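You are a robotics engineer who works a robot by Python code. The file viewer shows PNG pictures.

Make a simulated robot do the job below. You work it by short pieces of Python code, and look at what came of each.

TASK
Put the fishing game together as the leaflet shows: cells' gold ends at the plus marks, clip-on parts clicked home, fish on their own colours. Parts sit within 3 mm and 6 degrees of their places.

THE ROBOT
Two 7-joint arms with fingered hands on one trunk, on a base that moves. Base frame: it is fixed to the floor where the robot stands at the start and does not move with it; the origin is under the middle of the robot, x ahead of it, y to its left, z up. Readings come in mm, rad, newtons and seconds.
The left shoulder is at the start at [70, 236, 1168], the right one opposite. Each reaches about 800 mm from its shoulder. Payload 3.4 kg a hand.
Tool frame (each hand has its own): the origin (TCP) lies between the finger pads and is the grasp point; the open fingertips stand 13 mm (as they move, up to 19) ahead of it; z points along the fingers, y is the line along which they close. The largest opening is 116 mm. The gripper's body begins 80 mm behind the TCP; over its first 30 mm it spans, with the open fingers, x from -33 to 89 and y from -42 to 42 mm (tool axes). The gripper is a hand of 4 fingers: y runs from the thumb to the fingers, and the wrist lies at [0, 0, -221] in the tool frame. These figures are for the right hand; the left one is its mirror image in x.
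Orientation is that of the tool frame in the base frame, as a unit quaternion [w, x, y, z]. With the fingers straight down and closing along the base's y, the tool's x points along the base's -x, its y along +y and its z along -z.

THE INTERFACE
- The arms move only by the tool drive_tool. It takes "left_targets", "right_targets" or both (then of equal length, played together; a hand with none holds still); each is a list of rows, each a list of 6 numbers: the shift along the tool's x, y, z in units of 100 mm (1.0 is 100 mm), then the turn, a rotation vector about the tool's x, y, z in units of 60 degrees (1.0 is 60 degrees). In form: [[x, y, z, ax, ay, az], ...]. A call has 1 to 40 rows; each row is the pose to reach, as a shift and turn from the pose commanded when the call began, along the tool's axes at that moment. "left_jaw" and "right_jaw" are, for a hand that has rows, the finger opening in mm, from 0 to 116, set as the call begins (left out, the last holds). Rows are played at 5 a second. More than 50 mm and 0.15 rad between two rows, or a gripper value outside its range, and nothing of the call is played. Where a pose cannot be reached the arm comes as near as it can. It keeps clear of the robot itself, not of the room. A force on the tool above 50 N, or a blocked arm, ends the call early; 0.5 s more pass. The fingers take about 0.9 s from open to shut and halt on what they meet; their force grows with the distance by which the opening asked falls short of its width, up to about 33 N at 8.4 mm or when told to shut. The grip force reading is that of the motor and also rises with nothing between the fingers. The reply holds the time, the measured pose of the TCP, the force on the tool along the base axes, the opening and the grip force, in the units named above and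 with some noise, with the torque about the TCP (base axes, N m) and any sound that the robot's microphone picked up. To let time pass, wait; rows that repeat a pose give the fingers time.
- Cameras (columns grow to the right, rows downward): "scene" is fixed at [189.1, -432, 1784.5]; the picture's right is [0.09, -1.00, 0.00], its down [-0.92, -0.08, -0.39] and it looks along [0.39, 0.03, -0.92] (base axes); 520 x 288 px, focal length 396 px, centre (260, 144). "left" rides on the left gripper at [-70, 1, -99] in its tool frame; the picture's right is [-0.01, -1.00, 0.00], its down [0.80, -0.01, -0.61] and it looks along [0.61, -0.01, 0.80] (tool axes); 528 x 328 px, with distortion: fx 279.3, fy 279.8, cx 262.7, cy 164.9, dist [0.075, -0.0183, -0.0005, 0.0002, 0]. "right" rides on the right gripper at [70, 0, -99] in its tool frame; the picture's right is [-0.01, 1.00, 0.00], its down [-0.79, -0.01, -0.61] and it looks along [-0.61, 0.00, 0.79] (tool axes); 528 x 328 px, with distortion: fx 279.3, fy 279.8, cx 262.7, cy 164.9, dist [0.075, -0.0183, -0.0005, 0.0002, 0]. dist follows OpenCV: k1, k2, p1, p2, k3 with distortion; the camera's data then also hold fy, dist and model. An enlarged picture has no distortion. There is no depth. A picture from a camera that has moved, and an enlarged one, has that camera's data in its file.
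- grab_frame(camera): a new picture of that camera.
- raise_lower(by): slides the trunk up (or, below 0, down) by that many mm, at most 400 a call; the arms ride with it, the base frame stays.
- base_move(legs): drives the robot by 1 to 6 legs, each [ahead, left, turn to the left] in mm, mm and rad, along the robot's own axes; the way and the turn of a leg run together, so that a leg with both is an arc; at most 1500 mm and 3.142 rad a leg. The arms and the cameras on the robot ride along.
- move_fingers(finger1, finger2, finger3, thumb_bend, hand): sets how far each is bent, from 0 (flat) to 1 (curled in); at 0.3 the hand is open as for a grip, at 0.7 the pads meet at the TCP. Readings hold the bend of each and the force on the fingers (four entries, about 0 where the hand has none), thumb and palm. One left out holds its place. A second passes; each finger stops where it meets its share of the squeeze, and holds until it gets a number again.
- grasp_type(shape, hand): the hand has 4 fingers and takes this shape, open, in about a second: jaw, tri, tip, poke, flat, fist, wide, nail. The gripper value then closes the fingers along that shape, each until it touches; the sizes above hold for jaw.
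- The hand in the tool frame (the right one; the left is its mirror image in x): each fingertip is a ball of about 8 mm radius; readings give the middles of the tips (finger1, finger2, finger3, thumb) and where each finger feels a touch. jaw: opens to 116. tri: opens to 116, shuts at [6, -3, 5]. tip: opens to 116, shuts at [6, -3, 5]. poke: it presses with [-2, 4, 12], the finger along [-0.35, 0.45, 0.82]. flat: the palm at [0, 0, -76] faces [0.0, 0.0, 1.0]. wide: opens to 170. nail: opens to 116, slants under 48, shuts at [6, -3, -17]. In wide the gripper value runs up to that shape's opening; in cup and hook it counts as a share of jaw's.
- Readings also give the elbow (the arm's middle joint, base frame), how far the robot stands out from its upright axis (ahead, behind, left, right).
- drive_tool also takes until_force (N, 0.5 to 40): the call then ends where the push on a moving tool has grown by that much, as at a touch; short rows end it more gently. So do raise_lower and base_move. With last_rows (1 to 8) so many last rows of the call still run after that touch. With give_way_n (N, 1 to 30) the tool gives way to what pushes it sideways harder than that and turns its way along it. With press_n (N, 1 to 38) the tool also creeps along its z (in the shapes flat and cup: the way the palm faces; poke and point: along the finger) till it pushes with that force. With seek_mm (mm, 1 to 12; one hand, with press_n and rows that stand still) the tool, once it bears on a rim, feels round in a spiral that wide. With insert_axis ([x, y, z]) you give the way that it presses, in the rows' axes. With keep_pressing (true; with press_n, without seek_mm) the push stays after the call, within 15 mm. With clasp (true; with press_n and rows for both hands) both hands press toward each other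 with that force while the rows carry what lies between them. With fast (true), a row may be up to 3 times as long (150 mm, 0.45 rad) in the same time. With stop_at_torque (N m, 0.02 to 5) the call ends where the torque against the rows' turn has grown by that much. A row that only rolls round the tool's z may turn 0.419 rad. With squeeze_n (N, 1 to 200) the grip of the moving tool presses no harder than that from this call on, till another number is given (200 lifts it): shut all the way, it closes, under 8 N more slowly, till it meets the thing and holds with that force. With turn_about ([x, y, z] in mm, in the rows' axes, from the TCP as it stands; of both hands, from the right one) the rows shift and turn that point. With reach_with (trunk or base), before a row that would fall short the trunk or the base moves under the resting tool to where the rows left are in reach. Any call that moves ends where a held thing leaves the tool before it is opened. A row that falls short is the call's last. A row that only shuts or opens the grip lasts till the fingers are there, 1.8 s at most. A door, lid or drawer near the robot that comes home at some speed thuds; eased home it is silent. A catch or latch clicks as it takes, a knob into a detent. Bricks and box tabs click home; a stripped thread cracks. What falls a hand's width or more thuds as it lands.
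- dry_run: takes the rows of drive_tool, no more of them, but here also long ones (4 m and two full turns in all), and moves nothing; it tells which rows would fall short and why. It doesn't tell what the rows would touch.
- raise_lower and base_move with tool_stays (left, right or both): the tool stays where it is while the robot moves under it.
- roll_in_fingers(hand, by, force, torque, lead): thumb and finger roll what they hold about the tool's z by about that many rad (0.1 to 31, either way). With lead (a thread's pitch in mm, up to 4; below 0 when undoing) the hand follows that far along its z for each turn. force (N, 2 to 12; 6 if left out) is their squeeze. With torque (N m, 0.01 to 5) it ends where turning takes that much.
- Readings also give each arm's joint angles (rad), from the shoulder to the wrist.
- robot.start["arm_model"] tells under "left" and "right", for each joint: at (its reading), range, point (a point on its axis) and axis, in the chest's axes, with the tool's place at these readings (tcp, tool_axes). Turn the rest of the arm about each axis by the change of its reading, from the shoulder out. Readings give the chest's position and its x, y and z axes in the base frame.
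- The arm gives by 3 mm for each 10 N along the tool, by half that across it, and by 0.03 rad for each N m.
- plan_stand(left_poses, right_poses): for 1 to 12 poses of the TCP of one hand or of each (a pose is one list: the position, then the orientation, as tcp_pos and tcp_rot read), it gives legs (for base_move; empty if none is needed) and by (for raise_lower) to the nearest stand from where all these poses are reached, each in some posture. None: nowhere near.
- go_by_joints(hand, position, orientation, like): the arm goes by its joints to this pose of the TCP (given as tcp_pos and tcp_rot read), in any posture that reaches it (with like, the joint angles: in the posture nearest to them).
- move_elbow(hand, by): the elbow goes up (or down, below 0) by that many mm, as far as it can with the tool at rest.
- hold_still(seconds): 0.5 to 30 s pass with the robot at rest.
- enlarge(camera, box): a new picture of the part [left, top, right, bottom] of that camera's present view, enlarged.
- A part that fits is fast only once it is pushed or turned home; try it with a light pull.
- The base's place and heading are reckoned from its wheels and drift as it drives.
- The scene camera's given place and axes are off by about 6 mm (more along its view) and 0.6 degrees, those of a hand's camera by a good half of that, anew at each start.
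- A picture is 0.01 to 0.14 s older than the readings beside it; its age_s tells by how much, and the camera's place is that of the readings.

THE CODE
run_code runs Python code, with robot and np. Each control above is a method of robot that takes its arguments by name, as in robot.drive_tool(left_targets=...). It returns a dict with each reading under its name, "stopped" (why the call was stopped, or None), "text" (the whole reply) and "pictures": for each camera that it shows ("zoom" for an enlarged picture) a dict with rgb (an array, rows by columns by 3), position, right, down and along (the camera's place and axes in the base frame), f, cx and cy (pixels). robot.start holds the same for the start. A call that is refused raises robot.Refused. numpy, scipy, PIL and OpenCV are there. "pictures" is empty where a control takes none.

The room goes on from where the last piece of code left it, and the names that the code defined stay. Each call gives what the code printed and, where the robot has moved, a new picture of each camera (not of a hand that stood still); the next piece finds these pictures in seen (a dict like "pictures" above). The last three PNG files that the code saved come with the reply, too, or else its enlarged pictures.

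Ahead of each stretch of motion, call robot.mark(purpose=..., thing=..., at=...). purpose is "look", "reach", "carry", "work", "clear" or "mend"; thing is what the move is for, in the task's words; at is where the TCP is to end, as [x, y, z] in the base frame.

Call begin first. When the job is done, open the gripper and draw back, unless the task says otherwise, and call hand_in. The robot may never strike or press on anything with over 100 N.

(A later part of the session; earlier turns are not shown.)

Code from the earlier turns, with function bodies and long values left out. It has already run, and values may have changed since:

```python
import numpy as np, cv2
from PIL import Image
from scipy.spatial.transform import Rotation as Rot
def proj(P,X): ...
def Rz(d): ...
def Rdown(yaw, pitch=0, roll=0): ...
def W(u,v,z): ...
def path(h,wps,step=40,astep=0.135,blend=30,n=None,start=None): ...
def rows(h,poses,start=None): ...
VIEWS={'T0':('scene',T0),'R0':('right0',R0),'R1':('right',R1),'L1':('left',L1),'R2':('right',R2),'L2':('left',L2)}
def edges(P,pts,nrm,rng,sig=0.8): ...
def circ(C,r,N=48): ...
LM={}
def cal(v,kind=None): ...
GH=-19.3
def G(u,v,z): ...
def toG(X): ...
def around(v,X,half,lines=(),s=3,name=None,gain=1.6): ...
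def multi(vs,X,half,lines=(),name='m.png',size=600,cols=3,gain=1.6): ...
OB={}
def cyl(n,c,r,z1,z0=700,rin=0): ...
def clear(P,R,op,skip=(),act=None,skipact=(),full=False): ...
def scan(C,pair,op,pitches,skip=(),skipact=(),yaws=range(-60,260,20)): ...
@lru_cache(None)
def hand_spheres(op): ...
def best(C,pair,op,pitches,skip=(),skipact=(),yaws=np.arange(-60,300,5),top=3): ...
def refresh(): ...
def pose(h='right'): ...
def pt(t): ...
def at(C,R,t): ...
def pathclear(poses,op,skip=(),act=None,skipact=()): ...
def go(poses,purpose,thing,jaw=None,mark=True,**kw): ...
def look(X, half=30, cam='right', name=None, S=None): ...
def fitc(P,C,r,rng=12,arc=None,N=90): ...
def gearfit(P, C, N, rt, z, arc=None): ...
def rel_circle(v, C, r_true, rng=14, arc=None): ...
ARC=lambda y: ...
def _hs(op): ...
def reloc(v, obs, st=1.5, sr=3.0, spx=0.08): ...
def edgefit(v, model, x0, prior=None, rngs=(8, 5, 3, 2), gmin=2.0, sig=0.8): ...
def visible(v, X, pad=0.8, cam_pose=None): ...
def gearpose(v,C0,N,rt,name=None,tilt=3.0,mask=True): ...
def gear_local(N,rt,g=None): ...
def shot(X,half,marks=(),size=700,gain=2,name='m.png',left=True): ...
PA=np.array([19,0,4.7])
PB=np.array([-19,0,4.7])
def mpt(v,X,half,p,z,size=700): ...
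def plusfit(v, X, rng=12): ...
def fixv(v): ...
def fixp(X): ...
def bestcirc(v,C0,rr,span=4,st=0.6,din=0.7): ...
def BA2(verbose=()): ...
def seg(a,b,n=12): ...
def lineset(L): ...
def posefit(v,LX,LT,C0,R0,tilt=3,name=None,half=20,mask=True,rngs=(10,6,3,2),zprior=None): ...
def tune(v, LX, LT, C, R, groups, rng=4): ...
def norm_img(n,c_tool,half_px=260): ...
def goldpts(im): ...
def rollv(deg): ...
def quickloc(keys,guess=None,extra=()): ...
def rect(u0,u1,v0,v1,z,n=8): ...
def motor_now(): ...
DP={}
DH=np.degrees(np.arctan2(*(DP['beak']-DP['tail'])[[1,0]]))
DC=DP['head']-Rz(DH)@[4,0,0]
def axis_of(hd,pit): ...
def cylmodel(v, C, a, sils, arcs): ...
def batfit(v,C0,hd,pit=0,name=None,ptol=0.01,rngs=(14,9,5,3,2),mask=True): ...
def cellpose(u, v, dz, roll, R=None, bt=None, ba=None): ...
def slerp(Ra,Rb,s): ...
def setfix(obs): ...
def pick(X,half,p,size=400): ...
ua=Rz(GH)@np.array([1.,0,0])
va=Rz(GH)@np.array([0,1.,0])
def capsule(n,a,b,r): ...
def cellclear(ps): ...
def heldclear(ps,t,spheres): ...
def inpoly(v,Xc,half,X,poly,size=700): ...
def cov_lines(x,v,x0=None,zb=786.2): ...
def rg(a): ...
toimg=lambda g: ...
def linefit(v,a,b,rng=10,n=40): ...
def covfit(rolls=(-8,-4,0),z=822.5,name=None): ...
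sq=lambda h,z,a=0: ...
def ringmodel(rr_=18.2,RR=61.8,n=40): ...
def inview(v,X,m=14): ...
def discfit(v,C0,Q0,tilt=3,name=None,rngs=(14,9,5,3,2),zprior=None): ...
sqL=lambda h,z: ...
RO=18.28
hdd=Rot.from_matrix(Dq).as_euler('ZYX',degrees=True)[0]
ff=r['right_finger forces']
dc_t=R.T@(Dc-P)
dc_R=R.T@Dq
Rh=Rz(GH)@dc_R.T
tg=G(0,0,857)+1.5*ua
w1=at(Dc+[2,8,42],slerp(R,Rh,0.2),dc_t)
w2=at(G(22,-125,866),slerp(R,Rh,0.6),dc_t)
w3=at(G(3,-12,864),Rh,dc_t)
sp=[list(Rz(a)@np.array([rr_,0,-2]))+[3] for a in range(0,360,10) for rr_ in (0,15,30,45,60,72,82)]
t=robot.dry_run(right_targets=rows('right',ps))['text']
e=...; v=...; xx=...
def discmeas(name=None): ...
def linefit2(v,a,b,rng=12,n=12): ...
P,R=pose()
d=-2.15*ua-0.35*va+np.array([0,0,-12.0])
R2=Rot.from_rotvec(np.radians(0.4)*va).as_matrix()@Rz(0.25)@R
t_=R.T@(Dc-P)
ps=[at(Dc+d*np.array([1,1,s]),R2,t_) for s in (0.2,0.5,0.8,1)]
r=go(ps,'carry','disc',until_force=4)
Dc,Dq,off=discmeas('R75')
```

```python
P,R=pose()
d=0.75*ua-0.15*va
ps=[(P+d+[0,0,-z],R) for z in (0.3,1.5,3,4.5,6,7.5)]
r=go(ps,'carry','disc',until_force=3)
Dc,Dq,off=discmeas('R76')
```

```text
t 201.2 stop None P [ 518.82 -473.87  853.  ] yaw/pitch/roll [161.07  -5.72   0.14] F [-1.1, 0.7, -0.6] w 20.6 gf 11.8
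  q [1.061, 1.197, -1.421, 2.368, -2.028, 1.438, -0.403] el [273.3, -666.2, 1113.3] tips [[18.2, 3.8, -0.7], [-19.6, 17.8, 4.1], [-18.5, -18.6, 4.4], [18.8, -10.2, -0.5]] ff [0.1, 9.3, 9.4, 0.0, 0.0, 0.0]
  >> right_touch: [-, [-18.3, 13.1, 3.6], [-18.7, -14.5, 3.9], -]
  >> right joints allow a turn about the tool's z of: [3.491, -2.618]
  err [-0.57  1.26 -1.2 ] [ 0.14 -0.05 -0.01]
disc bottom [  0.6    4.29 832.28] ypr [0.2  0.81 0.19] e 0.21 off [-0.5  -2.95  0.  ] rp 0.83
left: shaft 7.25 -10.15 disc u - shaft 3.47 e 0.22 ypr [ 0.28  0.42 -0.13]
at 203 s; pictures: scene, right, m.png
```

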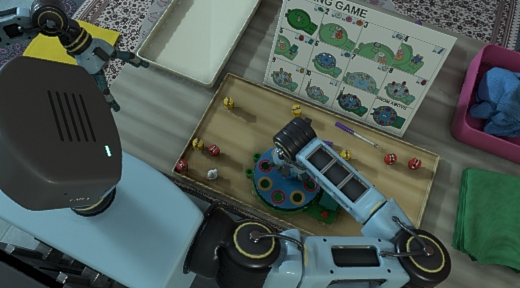

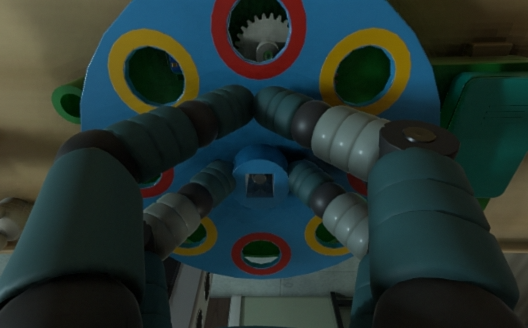

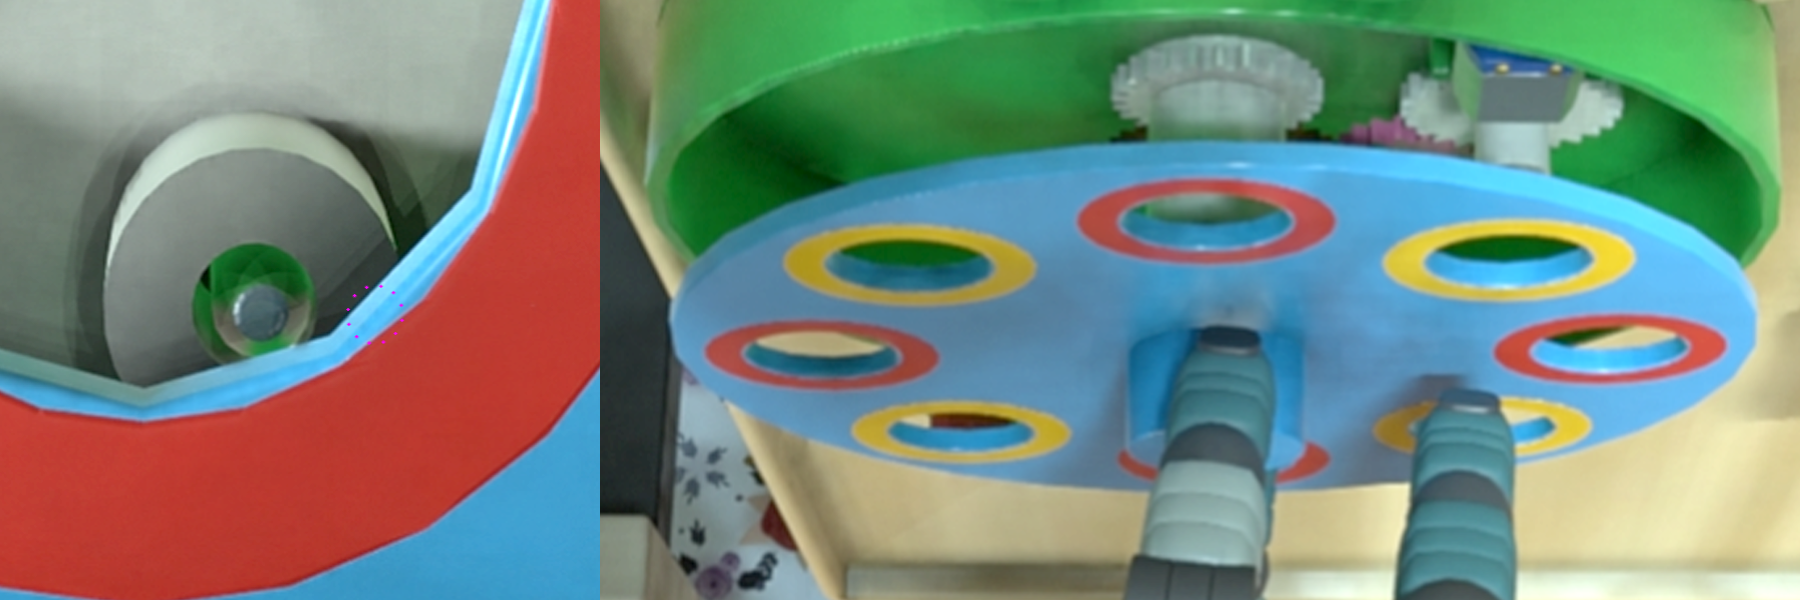

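```python
P,R=pose()
ps=[(P+[0,0,-z],R) for z in (3,6,8.5,10.5,12,13.5,15,16.5,18)]
r=go(ps,'work','disc',until_force=9)
P,R=pose(); v=look(P+R@dc_t,100,name='R77',S=3)
Dc,Dq,xx,e=discfit(v,P+R@dc_t,R@dc_R,tilt=10); print(toG(Dc),e,Rot.from_matrix(Rz(-GH)@Dq).as_euler('ZYX',degrees=True),R.T@(Dc-P)-dc_t)
vh=look(Dc+[0,0,14],24); vl=look(G(0,0,822),100,'left',S=5)
a=around(vh,Dc+[0,0,14],20,[],600,None,1.8); b=around(vl,G(0,0,822),95,[],1200,None,1.8)[300:900]
Image.fromarray(np.hstack([a,b])).save('m.png')
```

```text
t 205.4 stop None P [ 520.12 -474.51  837.88] yaw/pitch/roll [161.24  -5.64   0.15] F [0.0, -0.6, 7.7] w 21.3 gf 11.2
  q [1.103, 1.19, -1.503, 2.353, -2.049, 1.398, -0.393] el [277.6, -668.7, 1114.5] tips [[18.2, 3.8, -0.7], [-19.6, 17.8, 4.1], [-18.5, -18.6, 4.4], [18.8, -10.2, -0.5]] ff [0.0, 11.4, 10.7, 0.0, 0.0, 0.0]
  >> right_touch: [-, [-18.9, 13.2, 4.3], [-19.1, -15.0, 4.3], -]
  >> right joints allow a turn about the tool's z of: [3.491, -2.618]
  err [ 1.3  -0.64  2.88] [0.02 0.08 0.17]
[  1.62   0.95 822.73] 0.2312992578460079 [0.38 0.29 0.33] [-0.25  0.15 -0.78]
at 207 s; pictures: scene, right, m.png
```

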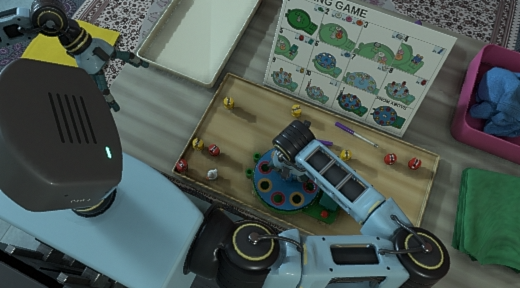

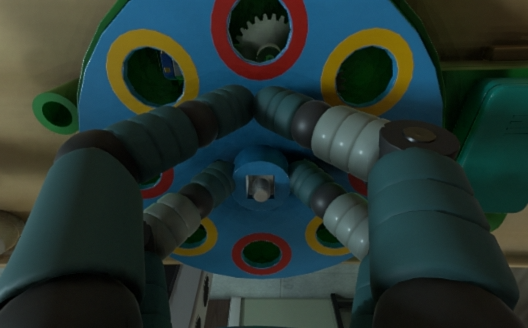

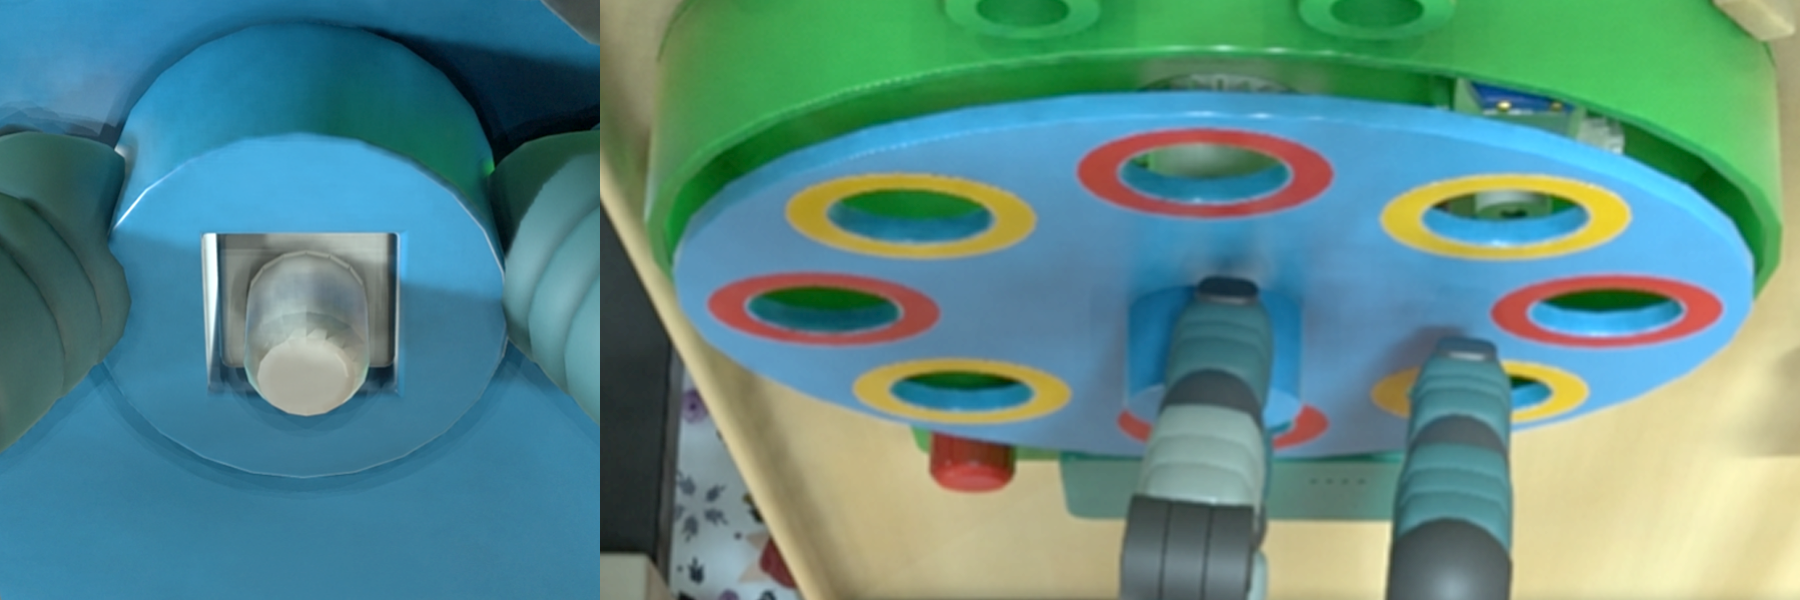

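```python
P,R=pose()
ps=[(P+[0,0,-z],R) for z in (2,4,5.5)]
r=go(ps,'work','disc',until_force=10)
P,R=pose()
vh=look(Dc+[0,0,14],24); vl=look(G(0,0,822),100,'left',S=5)
a=around(vh,Dc+[0,0,14],20,[],600,None,1.8); b=around(vl,G(0,0,822),95,[],1200,None,1.8)[300:900]
Image.fromarray(np.hstack([a,b])).save('m.png')
print(DC,toG(DC),DP,DH)
```

```text
t 208.3 stop None P [ 519.65 -474.37  837.07] yaw/pitch/roll [161.22  -5.46   0.26] F [1.0, -0.5, 16.9] w 22.0 gf 11.8
  q [1.1, 1.185, -1.503, 2.342, -2.049, 1.396, -0.398] el [277.2, -669.8, 1110.9] tips [[18.2, 3.8, -0.7], [-19.2, 18.9, 3.2], [-18.4, -17.2, 3.7], [18.8, -10.2, -0.5]] ff [0.0, 16.3, 14.3, 0.0, 0.0, 0.0]
  >> right_touch: [-, [-19.8, 15.2, 5.2], [-19.2, -15.1, 5.1], -]
  >> right joints allow a turn about the tool's z of: [3.491, -2.618]
  err [-0.47  0.14  4.69] [-0.05  0.2  -0.03]
[ 494.59 -271.85  819.77] [-70.21 183.07 819.77] {'head': array([ 491.31, -269.56,  819.77]), 'tail': array([ 507.31, -280.39,  806.1 ]), 'beak': array([ 482.24, -262.83,  814.29]), 'eyeR': array([ 484.25, -271.98,  817.44]), 'eyeL': array([ 491.7 , -261.6 ,  817.29])} 144.9907087664401
at 209 s; pictures: scene, m.png
```

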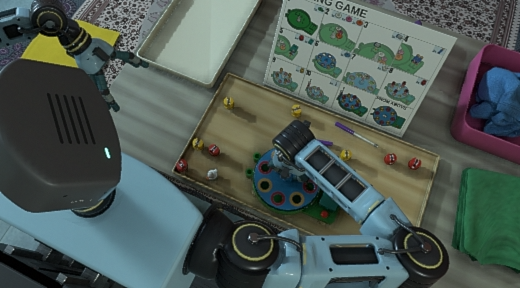

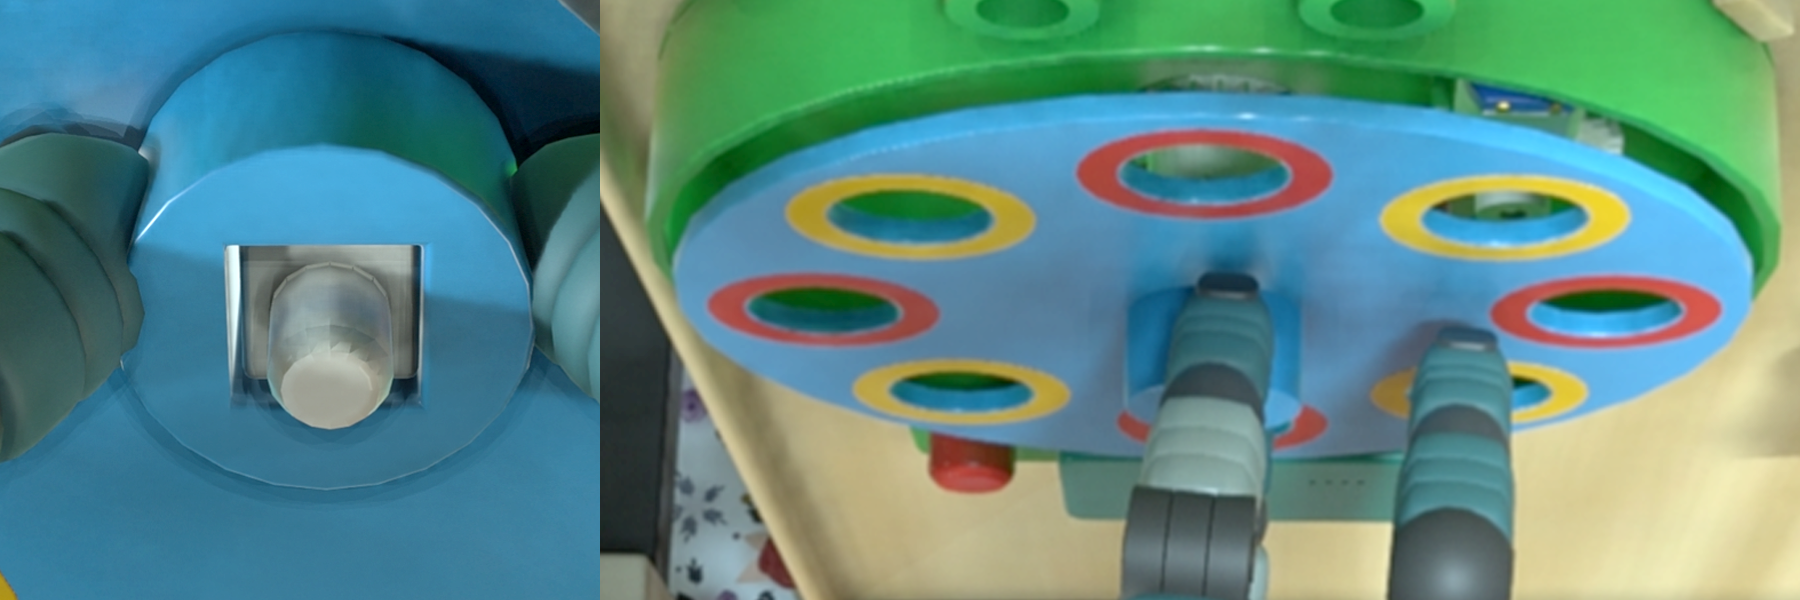

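```python
P,R=pose()
r=go([(P+[0,0,4],R),(P+[0,0,7.5],R)],'clear','disc')
cyl('disc',G(0,0,0),84,823.2); cyl('dischub',G(0,0,0),13.9,838.3)
Dk=np.array([DC[0],DC[1],803.])
def seenin(X,n=6):
    names=[]
    for k in VIEWS:
        vv=cal(k); q=proj(vv,X); H_,W_=vv['rgb'].shape[:2]
        if (X-vv['position'])@vv['along']>0 and 20<q[0]<W_-20 and 20<q[1]<H_-20: names.append((round(vv['f']/np.linalg.norm(X-vv['position']),1),k))
    return [k for _,k in sorted(names)[::-1][:n]]
vl=look(Dk,30,'left',name='L13'); vs=look(Dk,30,'scene',name='T5')
ks=seenin(Dk); print(ks)
multi([cal(k) for k in ks],Dk,26,[circ(Dk-[0,0,16.8],12.5),circ(Dk,13.8)],size=600)
for yaw in (DH,DH+180,DH+90,DH-90):
    for pair,pit_ in ((PA,15),(PA,25),(PB,-15),(PB,-25)):
        print(round(yaw),pit_,clear(*at(Dk-[0,0,2],Rdown(yaw,pit_),pair),40,skip=('duck',),full=True)[:3])
```

```text
t 210.3 stop None P [ 518.95 -475.74  837.74] yaw/pitch/roll [161.07  -5.68   0.14] F [1.3, 0.0, 2.6] w 21.8 gf 12.4
  q [1.1, 1.194, -1.501, 2.353, -2.051, 1.398, -0.394] el [275.1, -671.4, 1109.7] tips [[18.2, 3.8, -0.7], [-19.1, 17.9, 3.5], [-18.6, -18.7, 3.6], [18.8, -10.2, -0.5]] ff [0.1, 9.6, 10.5, 0.0, 0.0, 0.0]
  >> right_touch: [-, [-19.2, 13.1, 2.9], [-19.8, -14.7, 2.9], -]
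  >> right joints allow a turn about the tool's z of: [3.491, -2.618]
  err [-0.71 -1.37 -6.83] [ 0.05 -0.24 -0.14]
['L2', 'L13', 'L1', 'R0', 'T5', 'T0']
145 15 [(5.6, 'floor', 'At'), (7.4, 'rim3', 'Bt'), (12.2, 'duckhead', 'At')]
145 25 [(5.4, 'floor', 'At'), (12.2, 'duckhead', 'At'), (13.1, 'rim3', 'Bt')]
145 -15 [(-1.0, 'rf2', 'At'), (5.6, 'floor', 'Bt'), (12.2, 'duckhead', 'Bt')]
145 -25 [(1.4, 'rf2', 'At'), (5.4, 'floor', 'Bt'), (11.2, 'rf1', 'Bf')]
325 15 [(-1.0, 'rf2', 'Bt'), (5.6, 'floor', 'At'), (12.2, 'duckhead', 'At')]
325 25 [(1.4, 'rf2', 'Bt'), (5.4, 'floor', 'At'), (11.2, 'rf1', 'Af')]
325 -15 [(5.6, 'floor', 'Bt'), (7.4, 'rim3', 'At'), (12.2, 'duckhead', 'Bt')]
325 -25 [(5.4, 'floor', 'Bt'), (12.2, 'duckhead', 'Bt'), (13.1, 'rim3', 'At')]
235 15 [(-1.2, 'rim3', 'At'), (0.6, 'ducktail', 'At'), (5.6, 'floor', 'At')]
235 25 [(-1.2, 'rim3', 'At'), (0.6, 'ducktail', 'At'), (5.4, 'floor', 'At')]
235 -15 [(-1.4, 'rf2', 'At'), (-1.2, 'rim3', 'Bt'), (0.6, 'ducktail', 'Bt')]
235 -25 [(-1.3, 'rim3', 'Bt'), (0.6, 'ducktail', 'Bt'), (1.9, 'rf2', 'At')]
55 15 [(-1.4, 'rf2', 'Bt'), (-1.2, 'rim3', 'At'), (0.6, 'ducktail', 'At')]
55 25 [(-1.3, 'rim3', 'At'), (0.6, 'ducktail', 'At'), (1.9, 'rf2', 'Bt')]
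55 -15 [(-1.2, 'rim3', 'Bt'), (0.6, 'ducktail', 'Bt'), (5.6, 'floor', 'Bt')]
55 -25 [(-1.2, 'rim3', 'Bt'), (0.6, 'ducktail', 'Bt'), (5.4, 'floor', 'Bt')]
at 210 s; pictures: scene, m.png
```

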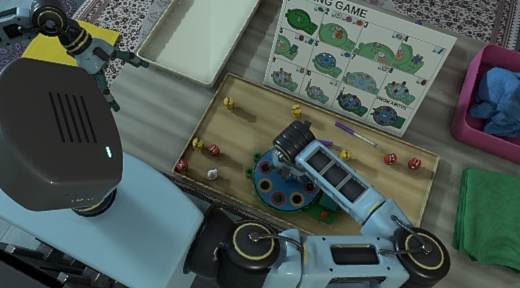

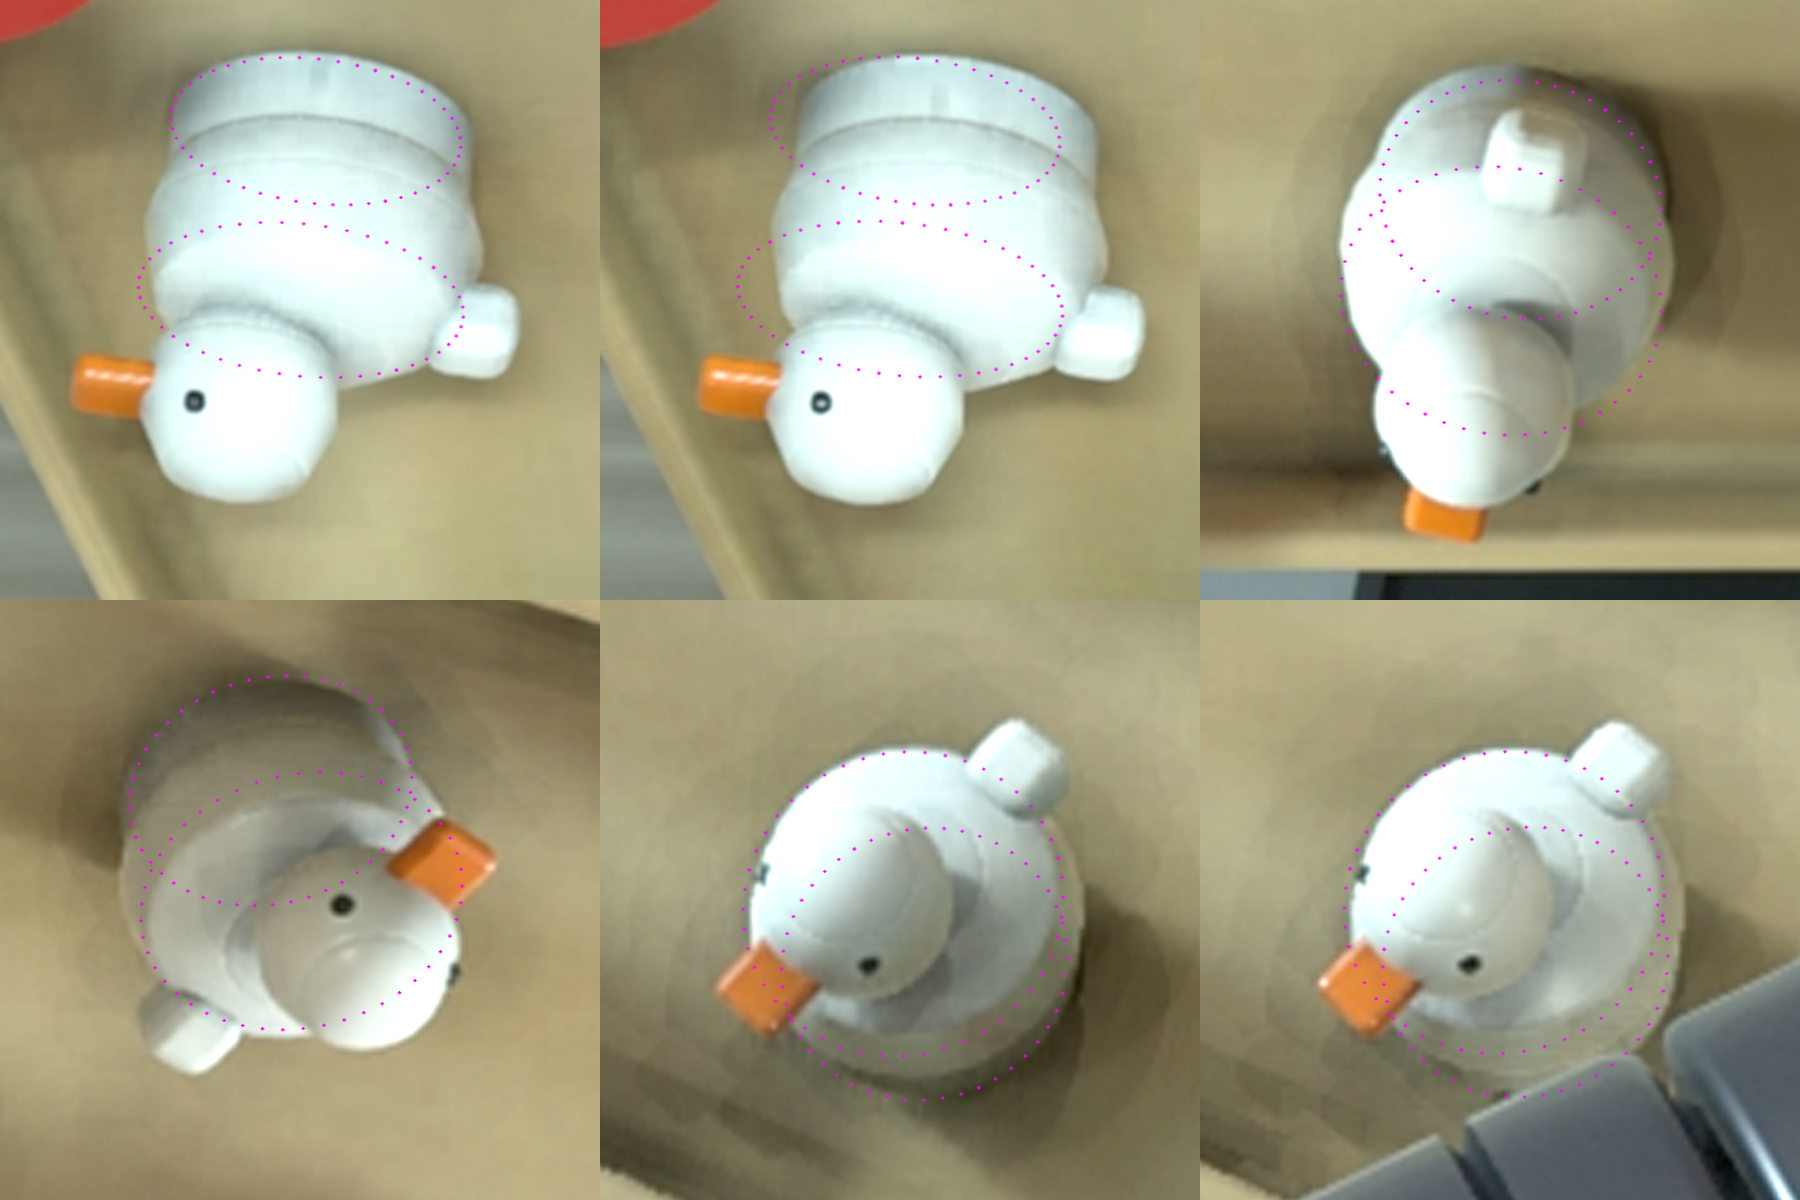

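```python
Rk=Rdown(DH,18); DG=np.array([DC[0],DC[1],799.5])
P,R=pose(); A0=pt(PA)
w0=(P+[0,0,2],R); w1=at(A0+[0,0,42],R,PA); w2=at((A0+DG)/2+[0,0,62],slerp(R,Rk,0.6),PA); w3=at(DG+[2,-3,62],Rk,PA); w4=at(DG+[0,0,34],Rk,PA)
ps=[(P+[0,0,0.5],R),w0]+path('right',[w1,w2,w3,w4],step=34,start=w0)
print(len(ps),pathclear(ps[2:],42,skip=('disc',)),[clear(*p_,42)[0:2] for p_ in ps[:6]])
t=robot.dry_run(right_targets=rows('right',ps+[at(DG,Rk,PA)]))['text']; print(t)
if 'every row' in t:
    r=go(ps,'reach','duck',jaw=42)
    v=look(Dk,30,name='R78'); around(v,Dk,26,[circ(Dk-[0,0,16.8],13),circ(Dk-[0,0,4.5],14.3)]+[circ(DP[k],0.4,8) for k in DP],900,'m.png',1.5)
    vs=look(G(0,-20,823),130,'scene',name='T6'); around(vs,G(0,-20,823),125,[circ(G(*rg2,823.2),18.3) for rg2 in [(61.8*np.cos(a),61.8*np.sin(a)) for a in np.arange(8)*np.pi/4]],900,'s.png',1.5)
```

```text
12 (5.9, 'dischub', 'Bt') [(-0.5, 'disc'), (1.0, 'disc'), (9.6, 'dischub'), (21.8, 'spin3'), (24.4, 'spin3'), (37.6, 'dischub')]
every row is in reach
right fingertips at the last pose, as now bent (base frame): [[494.0, -275.0, 805.0], [455.0, -265.0, 813.0], [476.0, -235.0, 813.0], [502.0, -263.0, 804.0]]
t 216.1 stop None P [ 480.49 -260.9   842.43] yaw/pitch/roll [145.22  18.01   0.04] F [-0.6, -0.2, 0.4] w 42.5 gf 0.0
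  q [1.052, 0.522, -1.52, 2.164, -1.765, 1.55, 0.309] el [422.6, -578.1, 1045.7] tips [[18.8, 28.2, 6.0], [-19.5, 30.1, 4.8], [-19.1, -29.2, 5.6], [19.1, -28.5, 3.7]] ff [0.0, 0.0, 0.0, 0.1, 0.0, 0.0]
  >> right joints allow a turn about the tool's z of: [2.793, -3.316]
  err [-0.49  1.42 -1.41] [-0.03  0.02  0.24]
at 216 s; pictures: scene, right, m.png, s.png
```

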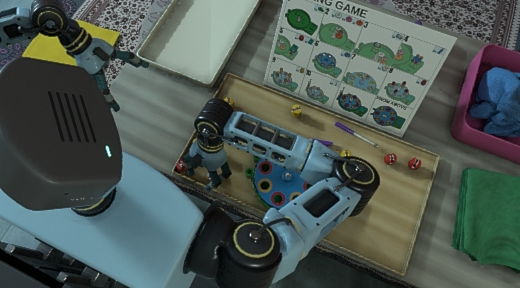

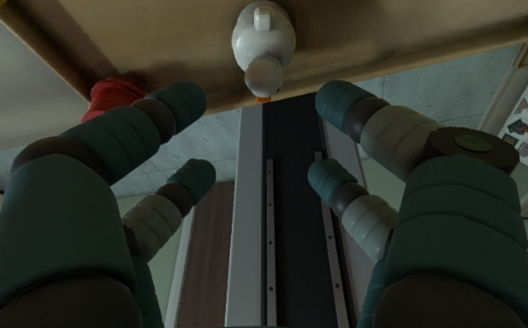

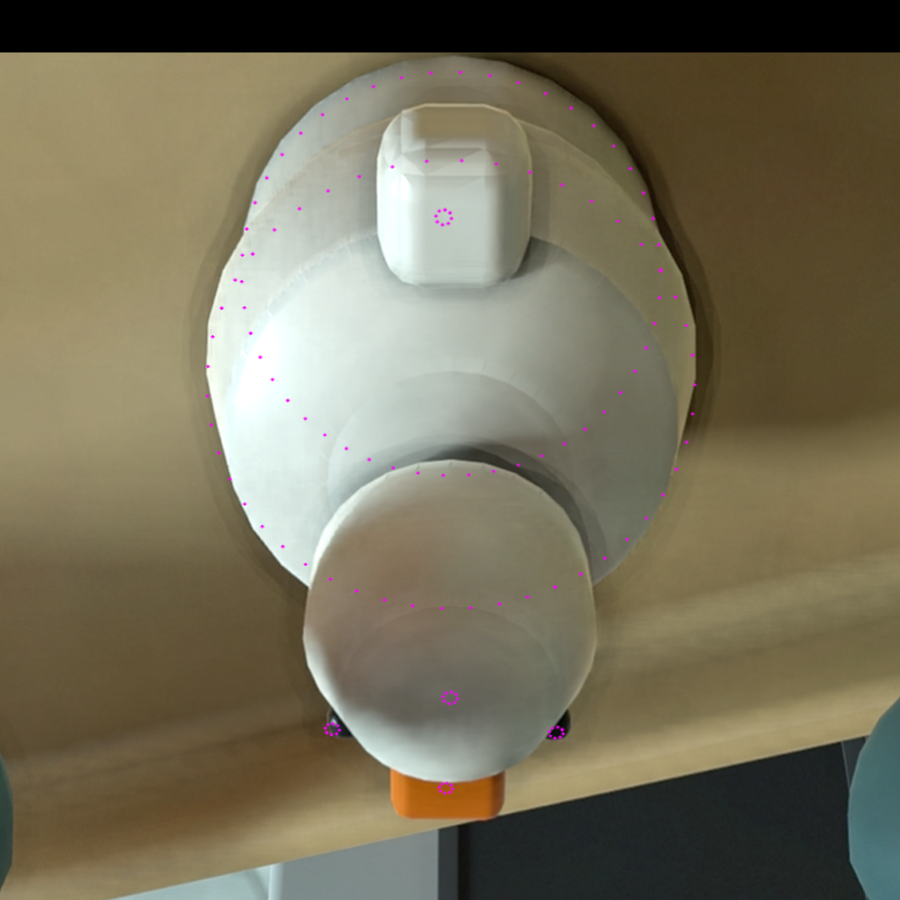

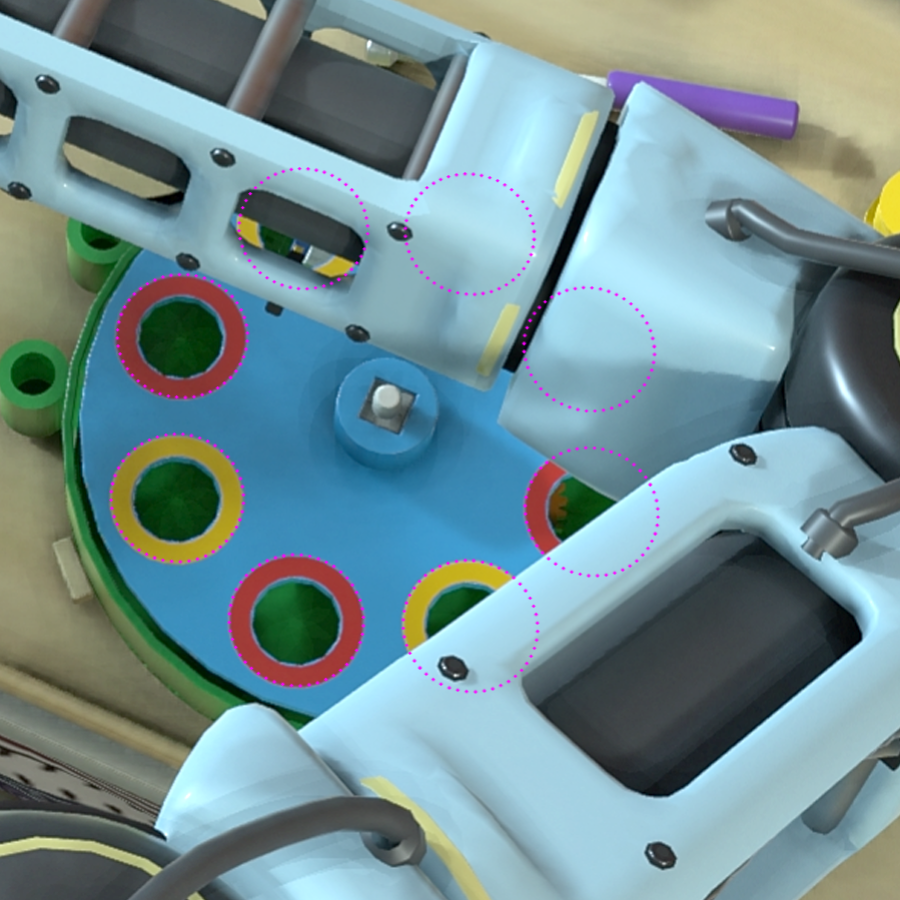

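```python
def arcmodel(v,C,r,half=70,n=40):
    w=v['position']-C; a0=np.arctan2(w[1],w[0]); t=a0+np.radians(np.linspace(-half,half,n))
    return r*np.c_[np.cos(t),np.sin(t),0*t],np.c_[-np.sin(t),np.cos(t),0*t]
def arcfit(v,C,r,half=70,rngs=(18,10,5,3),freer=False):
    LX,LT=arcmodel(v,C,1,half)
    x,e=edgefit(v,lambda x:(LX*(x[2] if freer else r)+[x[0],x[1],C[2]],LT),[C[0],C[1],r],lambda y:[(y[2]-r)*0.01],rngs)
    return np.array([x[0],x[1],C[2]]),x[2],e
B0=np.array([DC[0],DC[1],786.2])-1.0*Rz(DH)[:,0]
Db,rb,e=arcfit(v,B0,13,freer=True,rngs=(8,5,3)); print(Db,rb,e)
Db,rb,e=arcfit(v,B0,13,rngs=(8,5,3)); print(Db,rb,e)
DH2=144.0
Rk=Rdown(DH2,18); tg=Db+[0,0,13.3]
ps=path('right',[at(tg+[0,0,14],Rk,PA),at(tg,Rk,PA)],step=10,blend=5)
r=go(ps,'reach','duck',until_force=5)
v=look(Dk,30,name='R79')
Db2,rb,e=arcfit(v,Db,13,freer=True); print(Db2,rb,e)
Db2,rb,e=arcfit(v,Db,13); print(Db2,rb,e,Rz(DH2).T@(pt(PA)-Db2))
around(v,Dk,26,[circ(Db2,13),circ(Db2+[0,0,12.3],14.3),seg(Db2+Rz(DH2)@[-18,0,20],Db2+Rz(DH2)@[18,0,28],30)],900,'m.png',1.5);
```

```text
[ 495.46 -272.46  786.2 ] 12.800456481340202 0.21438180006355168
[ 495.24 -272.32  786.2 ] 13.0 0.3802685523255843
t 218.1 stop None P [ 481.42 -263.15  809.29] yaw/pitch/roll [143.96  18.1    0.15] F [0.7, 0.8, -0.6] w 42.5 gf 0.0
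  q [1.005, 0.527, -1.566, 2.11, -1.831, 1.494, 0.279] el [413.1, -582.4, 1034.8] tips [[18.8, 28.2, 6.0], [-19.5, 30.1, 4.8], [-19.1, -29.2, 5.6], [19.1, -28.5, 3.7]] ff [0.0, 0.0, 0.1, 0.0, 0.0, 0.0]
  >> right joints allow a turn about the tool's z of: [2.793, -3.316]
  err [-0.38 -0.59 -0.56] [-0.06  0.16  0.01]
[ 496.34 -273.91  786.2 ] 12.630962570155871 0.221561845834306
[ 495.96 -273.63  786.2 ] 13.0 0.6149965066396738 [ 1.32  0.09 12.72]
at 218 s; pictures: scene, right, m.png
```

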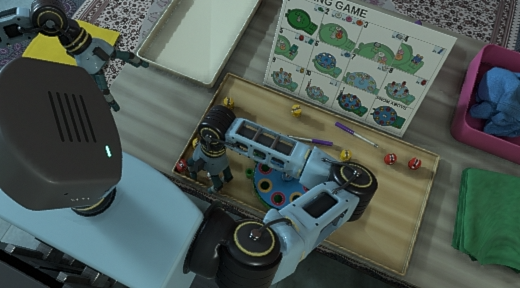

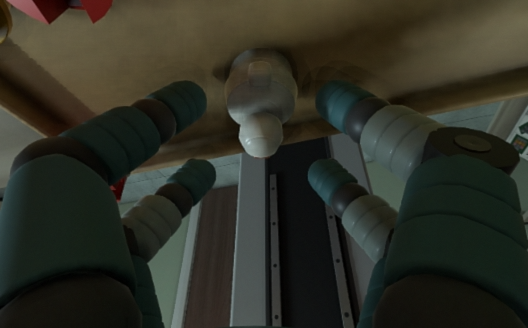

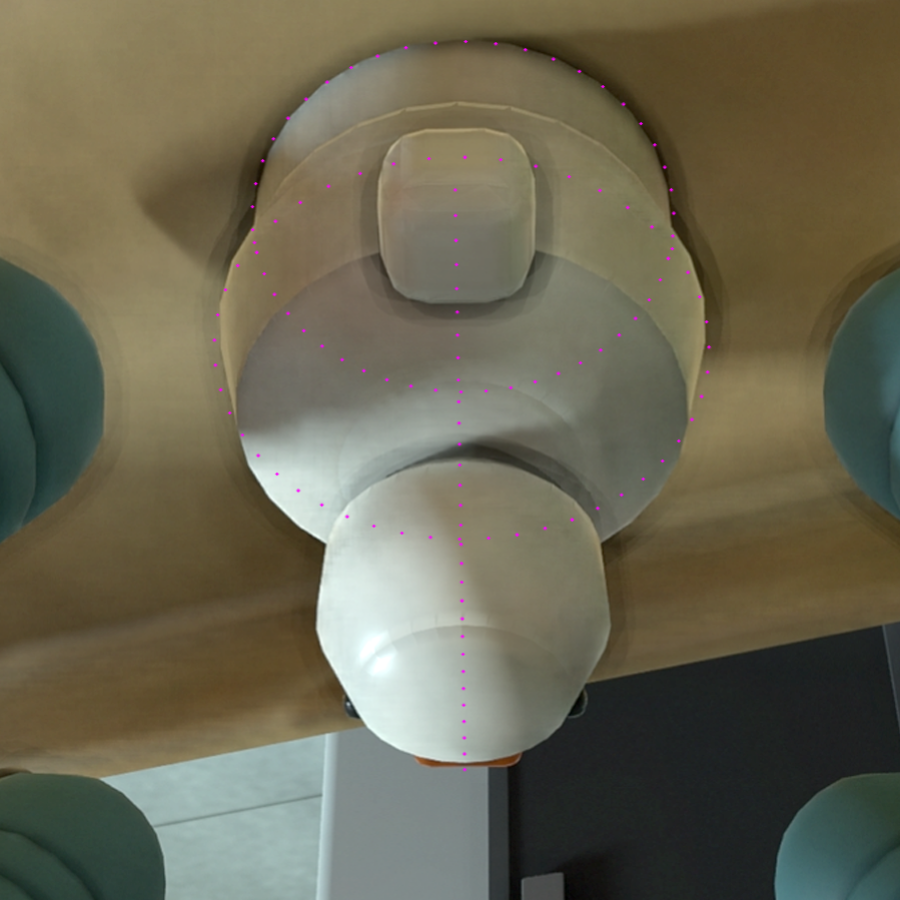

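```python
P,R=pose()
d=Rz(DH2)@np.array([-1.3,0,0])
r=go([(P+d,R)]*6,'reach','duck',jaw=0,squeeze_n=8)
v=look(Dk,30,name='R80')
Db3,rb,e=arcfit(v,Db2,12.7,freer=True,half=60); print(Db3,rb,e,Rz(DH2).T@(pt(PA)-Db3))
P,R=pose(); dk_t=R.T@(Db3-P); dk_R=R.T@Rz(DH2+0.2)
ff=r['right_finger forces']; a=around(v,Db3+[0,0,17],26,[circ(Db3,rb)],700,None,1.5)
if min(ff[0],ff[4])>2:
    r=go([(P+[0,0,3],R),(P+[0,0,8],R),(P+[0,0,13],R)],'carry','duck')
    P,R=pose(); B0=P+R@dk_t; v=look(B0+[0,0,17],30,name='R81')
    Db4,rb,e=arcfit(v,B0,12.7,freer=True,half=60); print(Db4,rb,e,Rz(DH2).T@(pt(PA)-Db4))
    b=around(v,B0+[0,0,17],26,[circ(Db4,rb),seg(Db4+Rz(DH2)@[-18,0,20],Db4+Rz(DH2)@[18,0,28],30)],700,None,1.5)
    Image.fromarray(np.hstack([a,b])).save('m.png')
    vl=look(B0+[0,0,17],32,'left'); around(vl,B0+[0,0,17],28,[circ(Db4,rb),seg(Db4,Db4+[0,0,30])],700,'l.png',1.5)
```

```text
t 219.9 stop None P [ 483.38 -264.43  810.43] yaw/pitch/roll [143.87  18.     0.18] F [0.6, 0.4, -0.9] w 15.4 gf 7.4
  q [1.005, 0.529, -1.566, 2.107, -1.831, 1.494, 0.274] el [413.1, -582.4, 1034.8] tips [[19.2, 20.7, 4.7], [-19.1, 8.0, 5.1], [-18.7, -6.9, 5.2], [18.8, -20.8, 5.2]] ff [0.5, 0.0, 0.1, 0.0, 0.4, 0.0]
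  >> right_touch: [[18.9, 13.0, 6.5], -, -, [19.1, -13.5, 5.7]]
  >> right joints allow a turn about the tool's z of: [2.793, -3.316]
  err [ 0.91 -0.51  1.14] [-0.07 -0.06 -0.08]
[ 496.11 -273.48  786.2 ] 12.847767788309742 0.23109498638391535 [-1.    0.22 13.88]
at 220 s; pictures: scene, right, 1663_zoom.png, 1664_zoom.png, 1665_zoom.png
```

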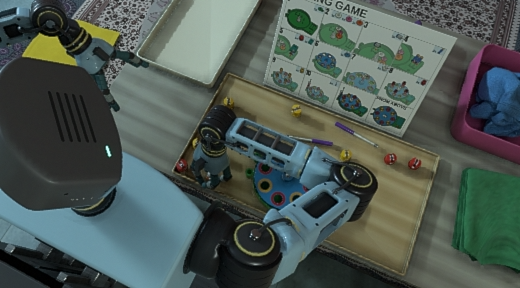

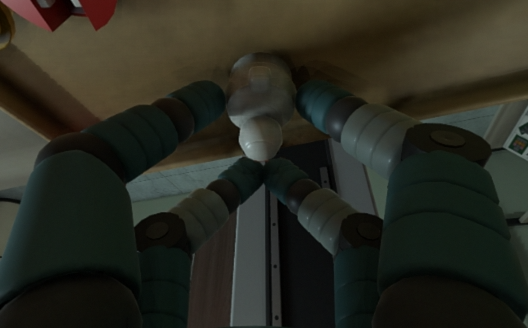

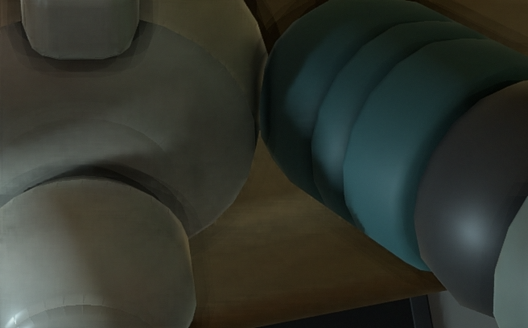

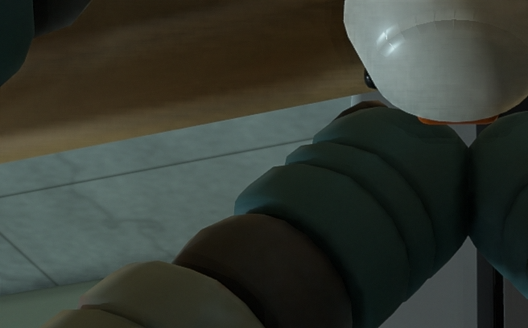

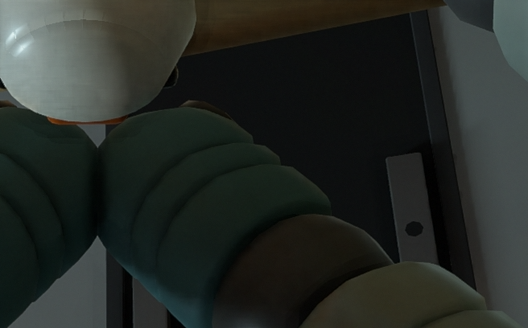

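```python
P,R=pose()
r=go([(P,R)]*3,'reach','duck',jaw=0,squeeze_n=10)
ff=r['right_finger forces']
v=look(Dk,30,name='R80')
Db3,rb,e=arcfit(v,Db2,12.7,freer=True,half=60); print(Db3,rb,e,Rz(DH2).T@(pt(PA)-Db3))
P,R=pose(); dk_t=R.T@(Db3-P); dk_R=R.T@Rz(DH2+0.2)
a=around(v,Db3+[0,0,17],26,[circ(Db3,rb)],700,None,1.5)
if min(ff[0],ff[4])>2:
    r=go([(P+[0,0,3],R),(P+[0,0,8],R),(P+[0,0,13],R)],'carry','duck')
    P,R=pose(); B0=P+R@dk_t; v=look(B0+[0,0,17],30,name='R81')
    Db4,rb,e=arcfit(v,B0,12.7,freer=True,half=60); print(Db4,rb,e,Rz(DH2).T@(pt(PA)-Db4))
    b=around(v,B0+[0,0,17],26,[circ(Db4,rb),seg(Db4+Rz(DH2)@[-18,0,20],Db4+Rz(DH2)@[18,0,28],30)],700,None,1.5)
    Image.fromarray(np.hstack([a,b])).save('m.png')
    vl=look(B0+[0,0,17],32,'left'); around(vl,B0+[0,0,17],28,[circ(Db4,rb),seg(Db4,Db4+[0,0,30])],700,'l.png',1.5)
```

```text
t 220.7 stop None P [ 483.38 -264.43  810.33] yaw/pitch/roll [143.87  18.     0.17] F [-0.1, -0.3, 0.7] w 15.5 gf 10.1
  q [1.005, 0.529, -1.566, 2.107, -1.831, 1.494, 0.274] el [413.1, -582.4, 1034.8] tips [[19.3, 18.6, 4.1], [-18.9, 5.7, 3.6], [-19.1, -5.8, 3.8], [18.8, -19.2, 3.9]] ff [9.1, 0.0, 0.0, 0.1, 9.0, 0.0]
  >> right_touch: [[19.2, 12.4, 5.4], -, -, [18.8, -14.0, 4.8]]
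  >> right joints allow a turn about the tool's z of: [2.793, -3.316]
  err [-0.   0.  -0.1] [ 0.01 -0.    0.  ]
[ 496.2  -273.48  786.2 ] 12.861549508094715 0.25360211046143705 [-0.92  0.26 13.79]
t 221.9 stop None P [ 480.82 -263.25  822.42] yaw/pitch/roll [143.94  18.12   0.25] F [-0.2, 0.2, -0.8] w 15.5 gf 10.2
  q [1.023, 0.531, -1.545, 2.131, -1.805, 1.515, 0.293] el [415.0, -581.4, 1040.9] tips [[19.3, 18.6, 4.1], [-18.9, 5.7, 3.6], [-19.1, -5.8, 3.8], [18.8, -19.2, 3.9]] ff [9.0, 0.0, 0.1, 0.0, 9.0, 0.0]
  >> right_touch: [[18.9, 12.9, 4.7], -, -, [19.3, -14.2, 4.7]]
  >> right joints allow a turn about the tool's z of: [2.793, -3.316]
  err [-2.56  1.18 -0.91] [0.   0.14 0.09]
[ 493.53 -272.24  798.26] 12.968689644455544 0.26680790171799224 [-1.03  0.24 13.79]
at 222 s; pictures: scene, right, m.png, l.png
```

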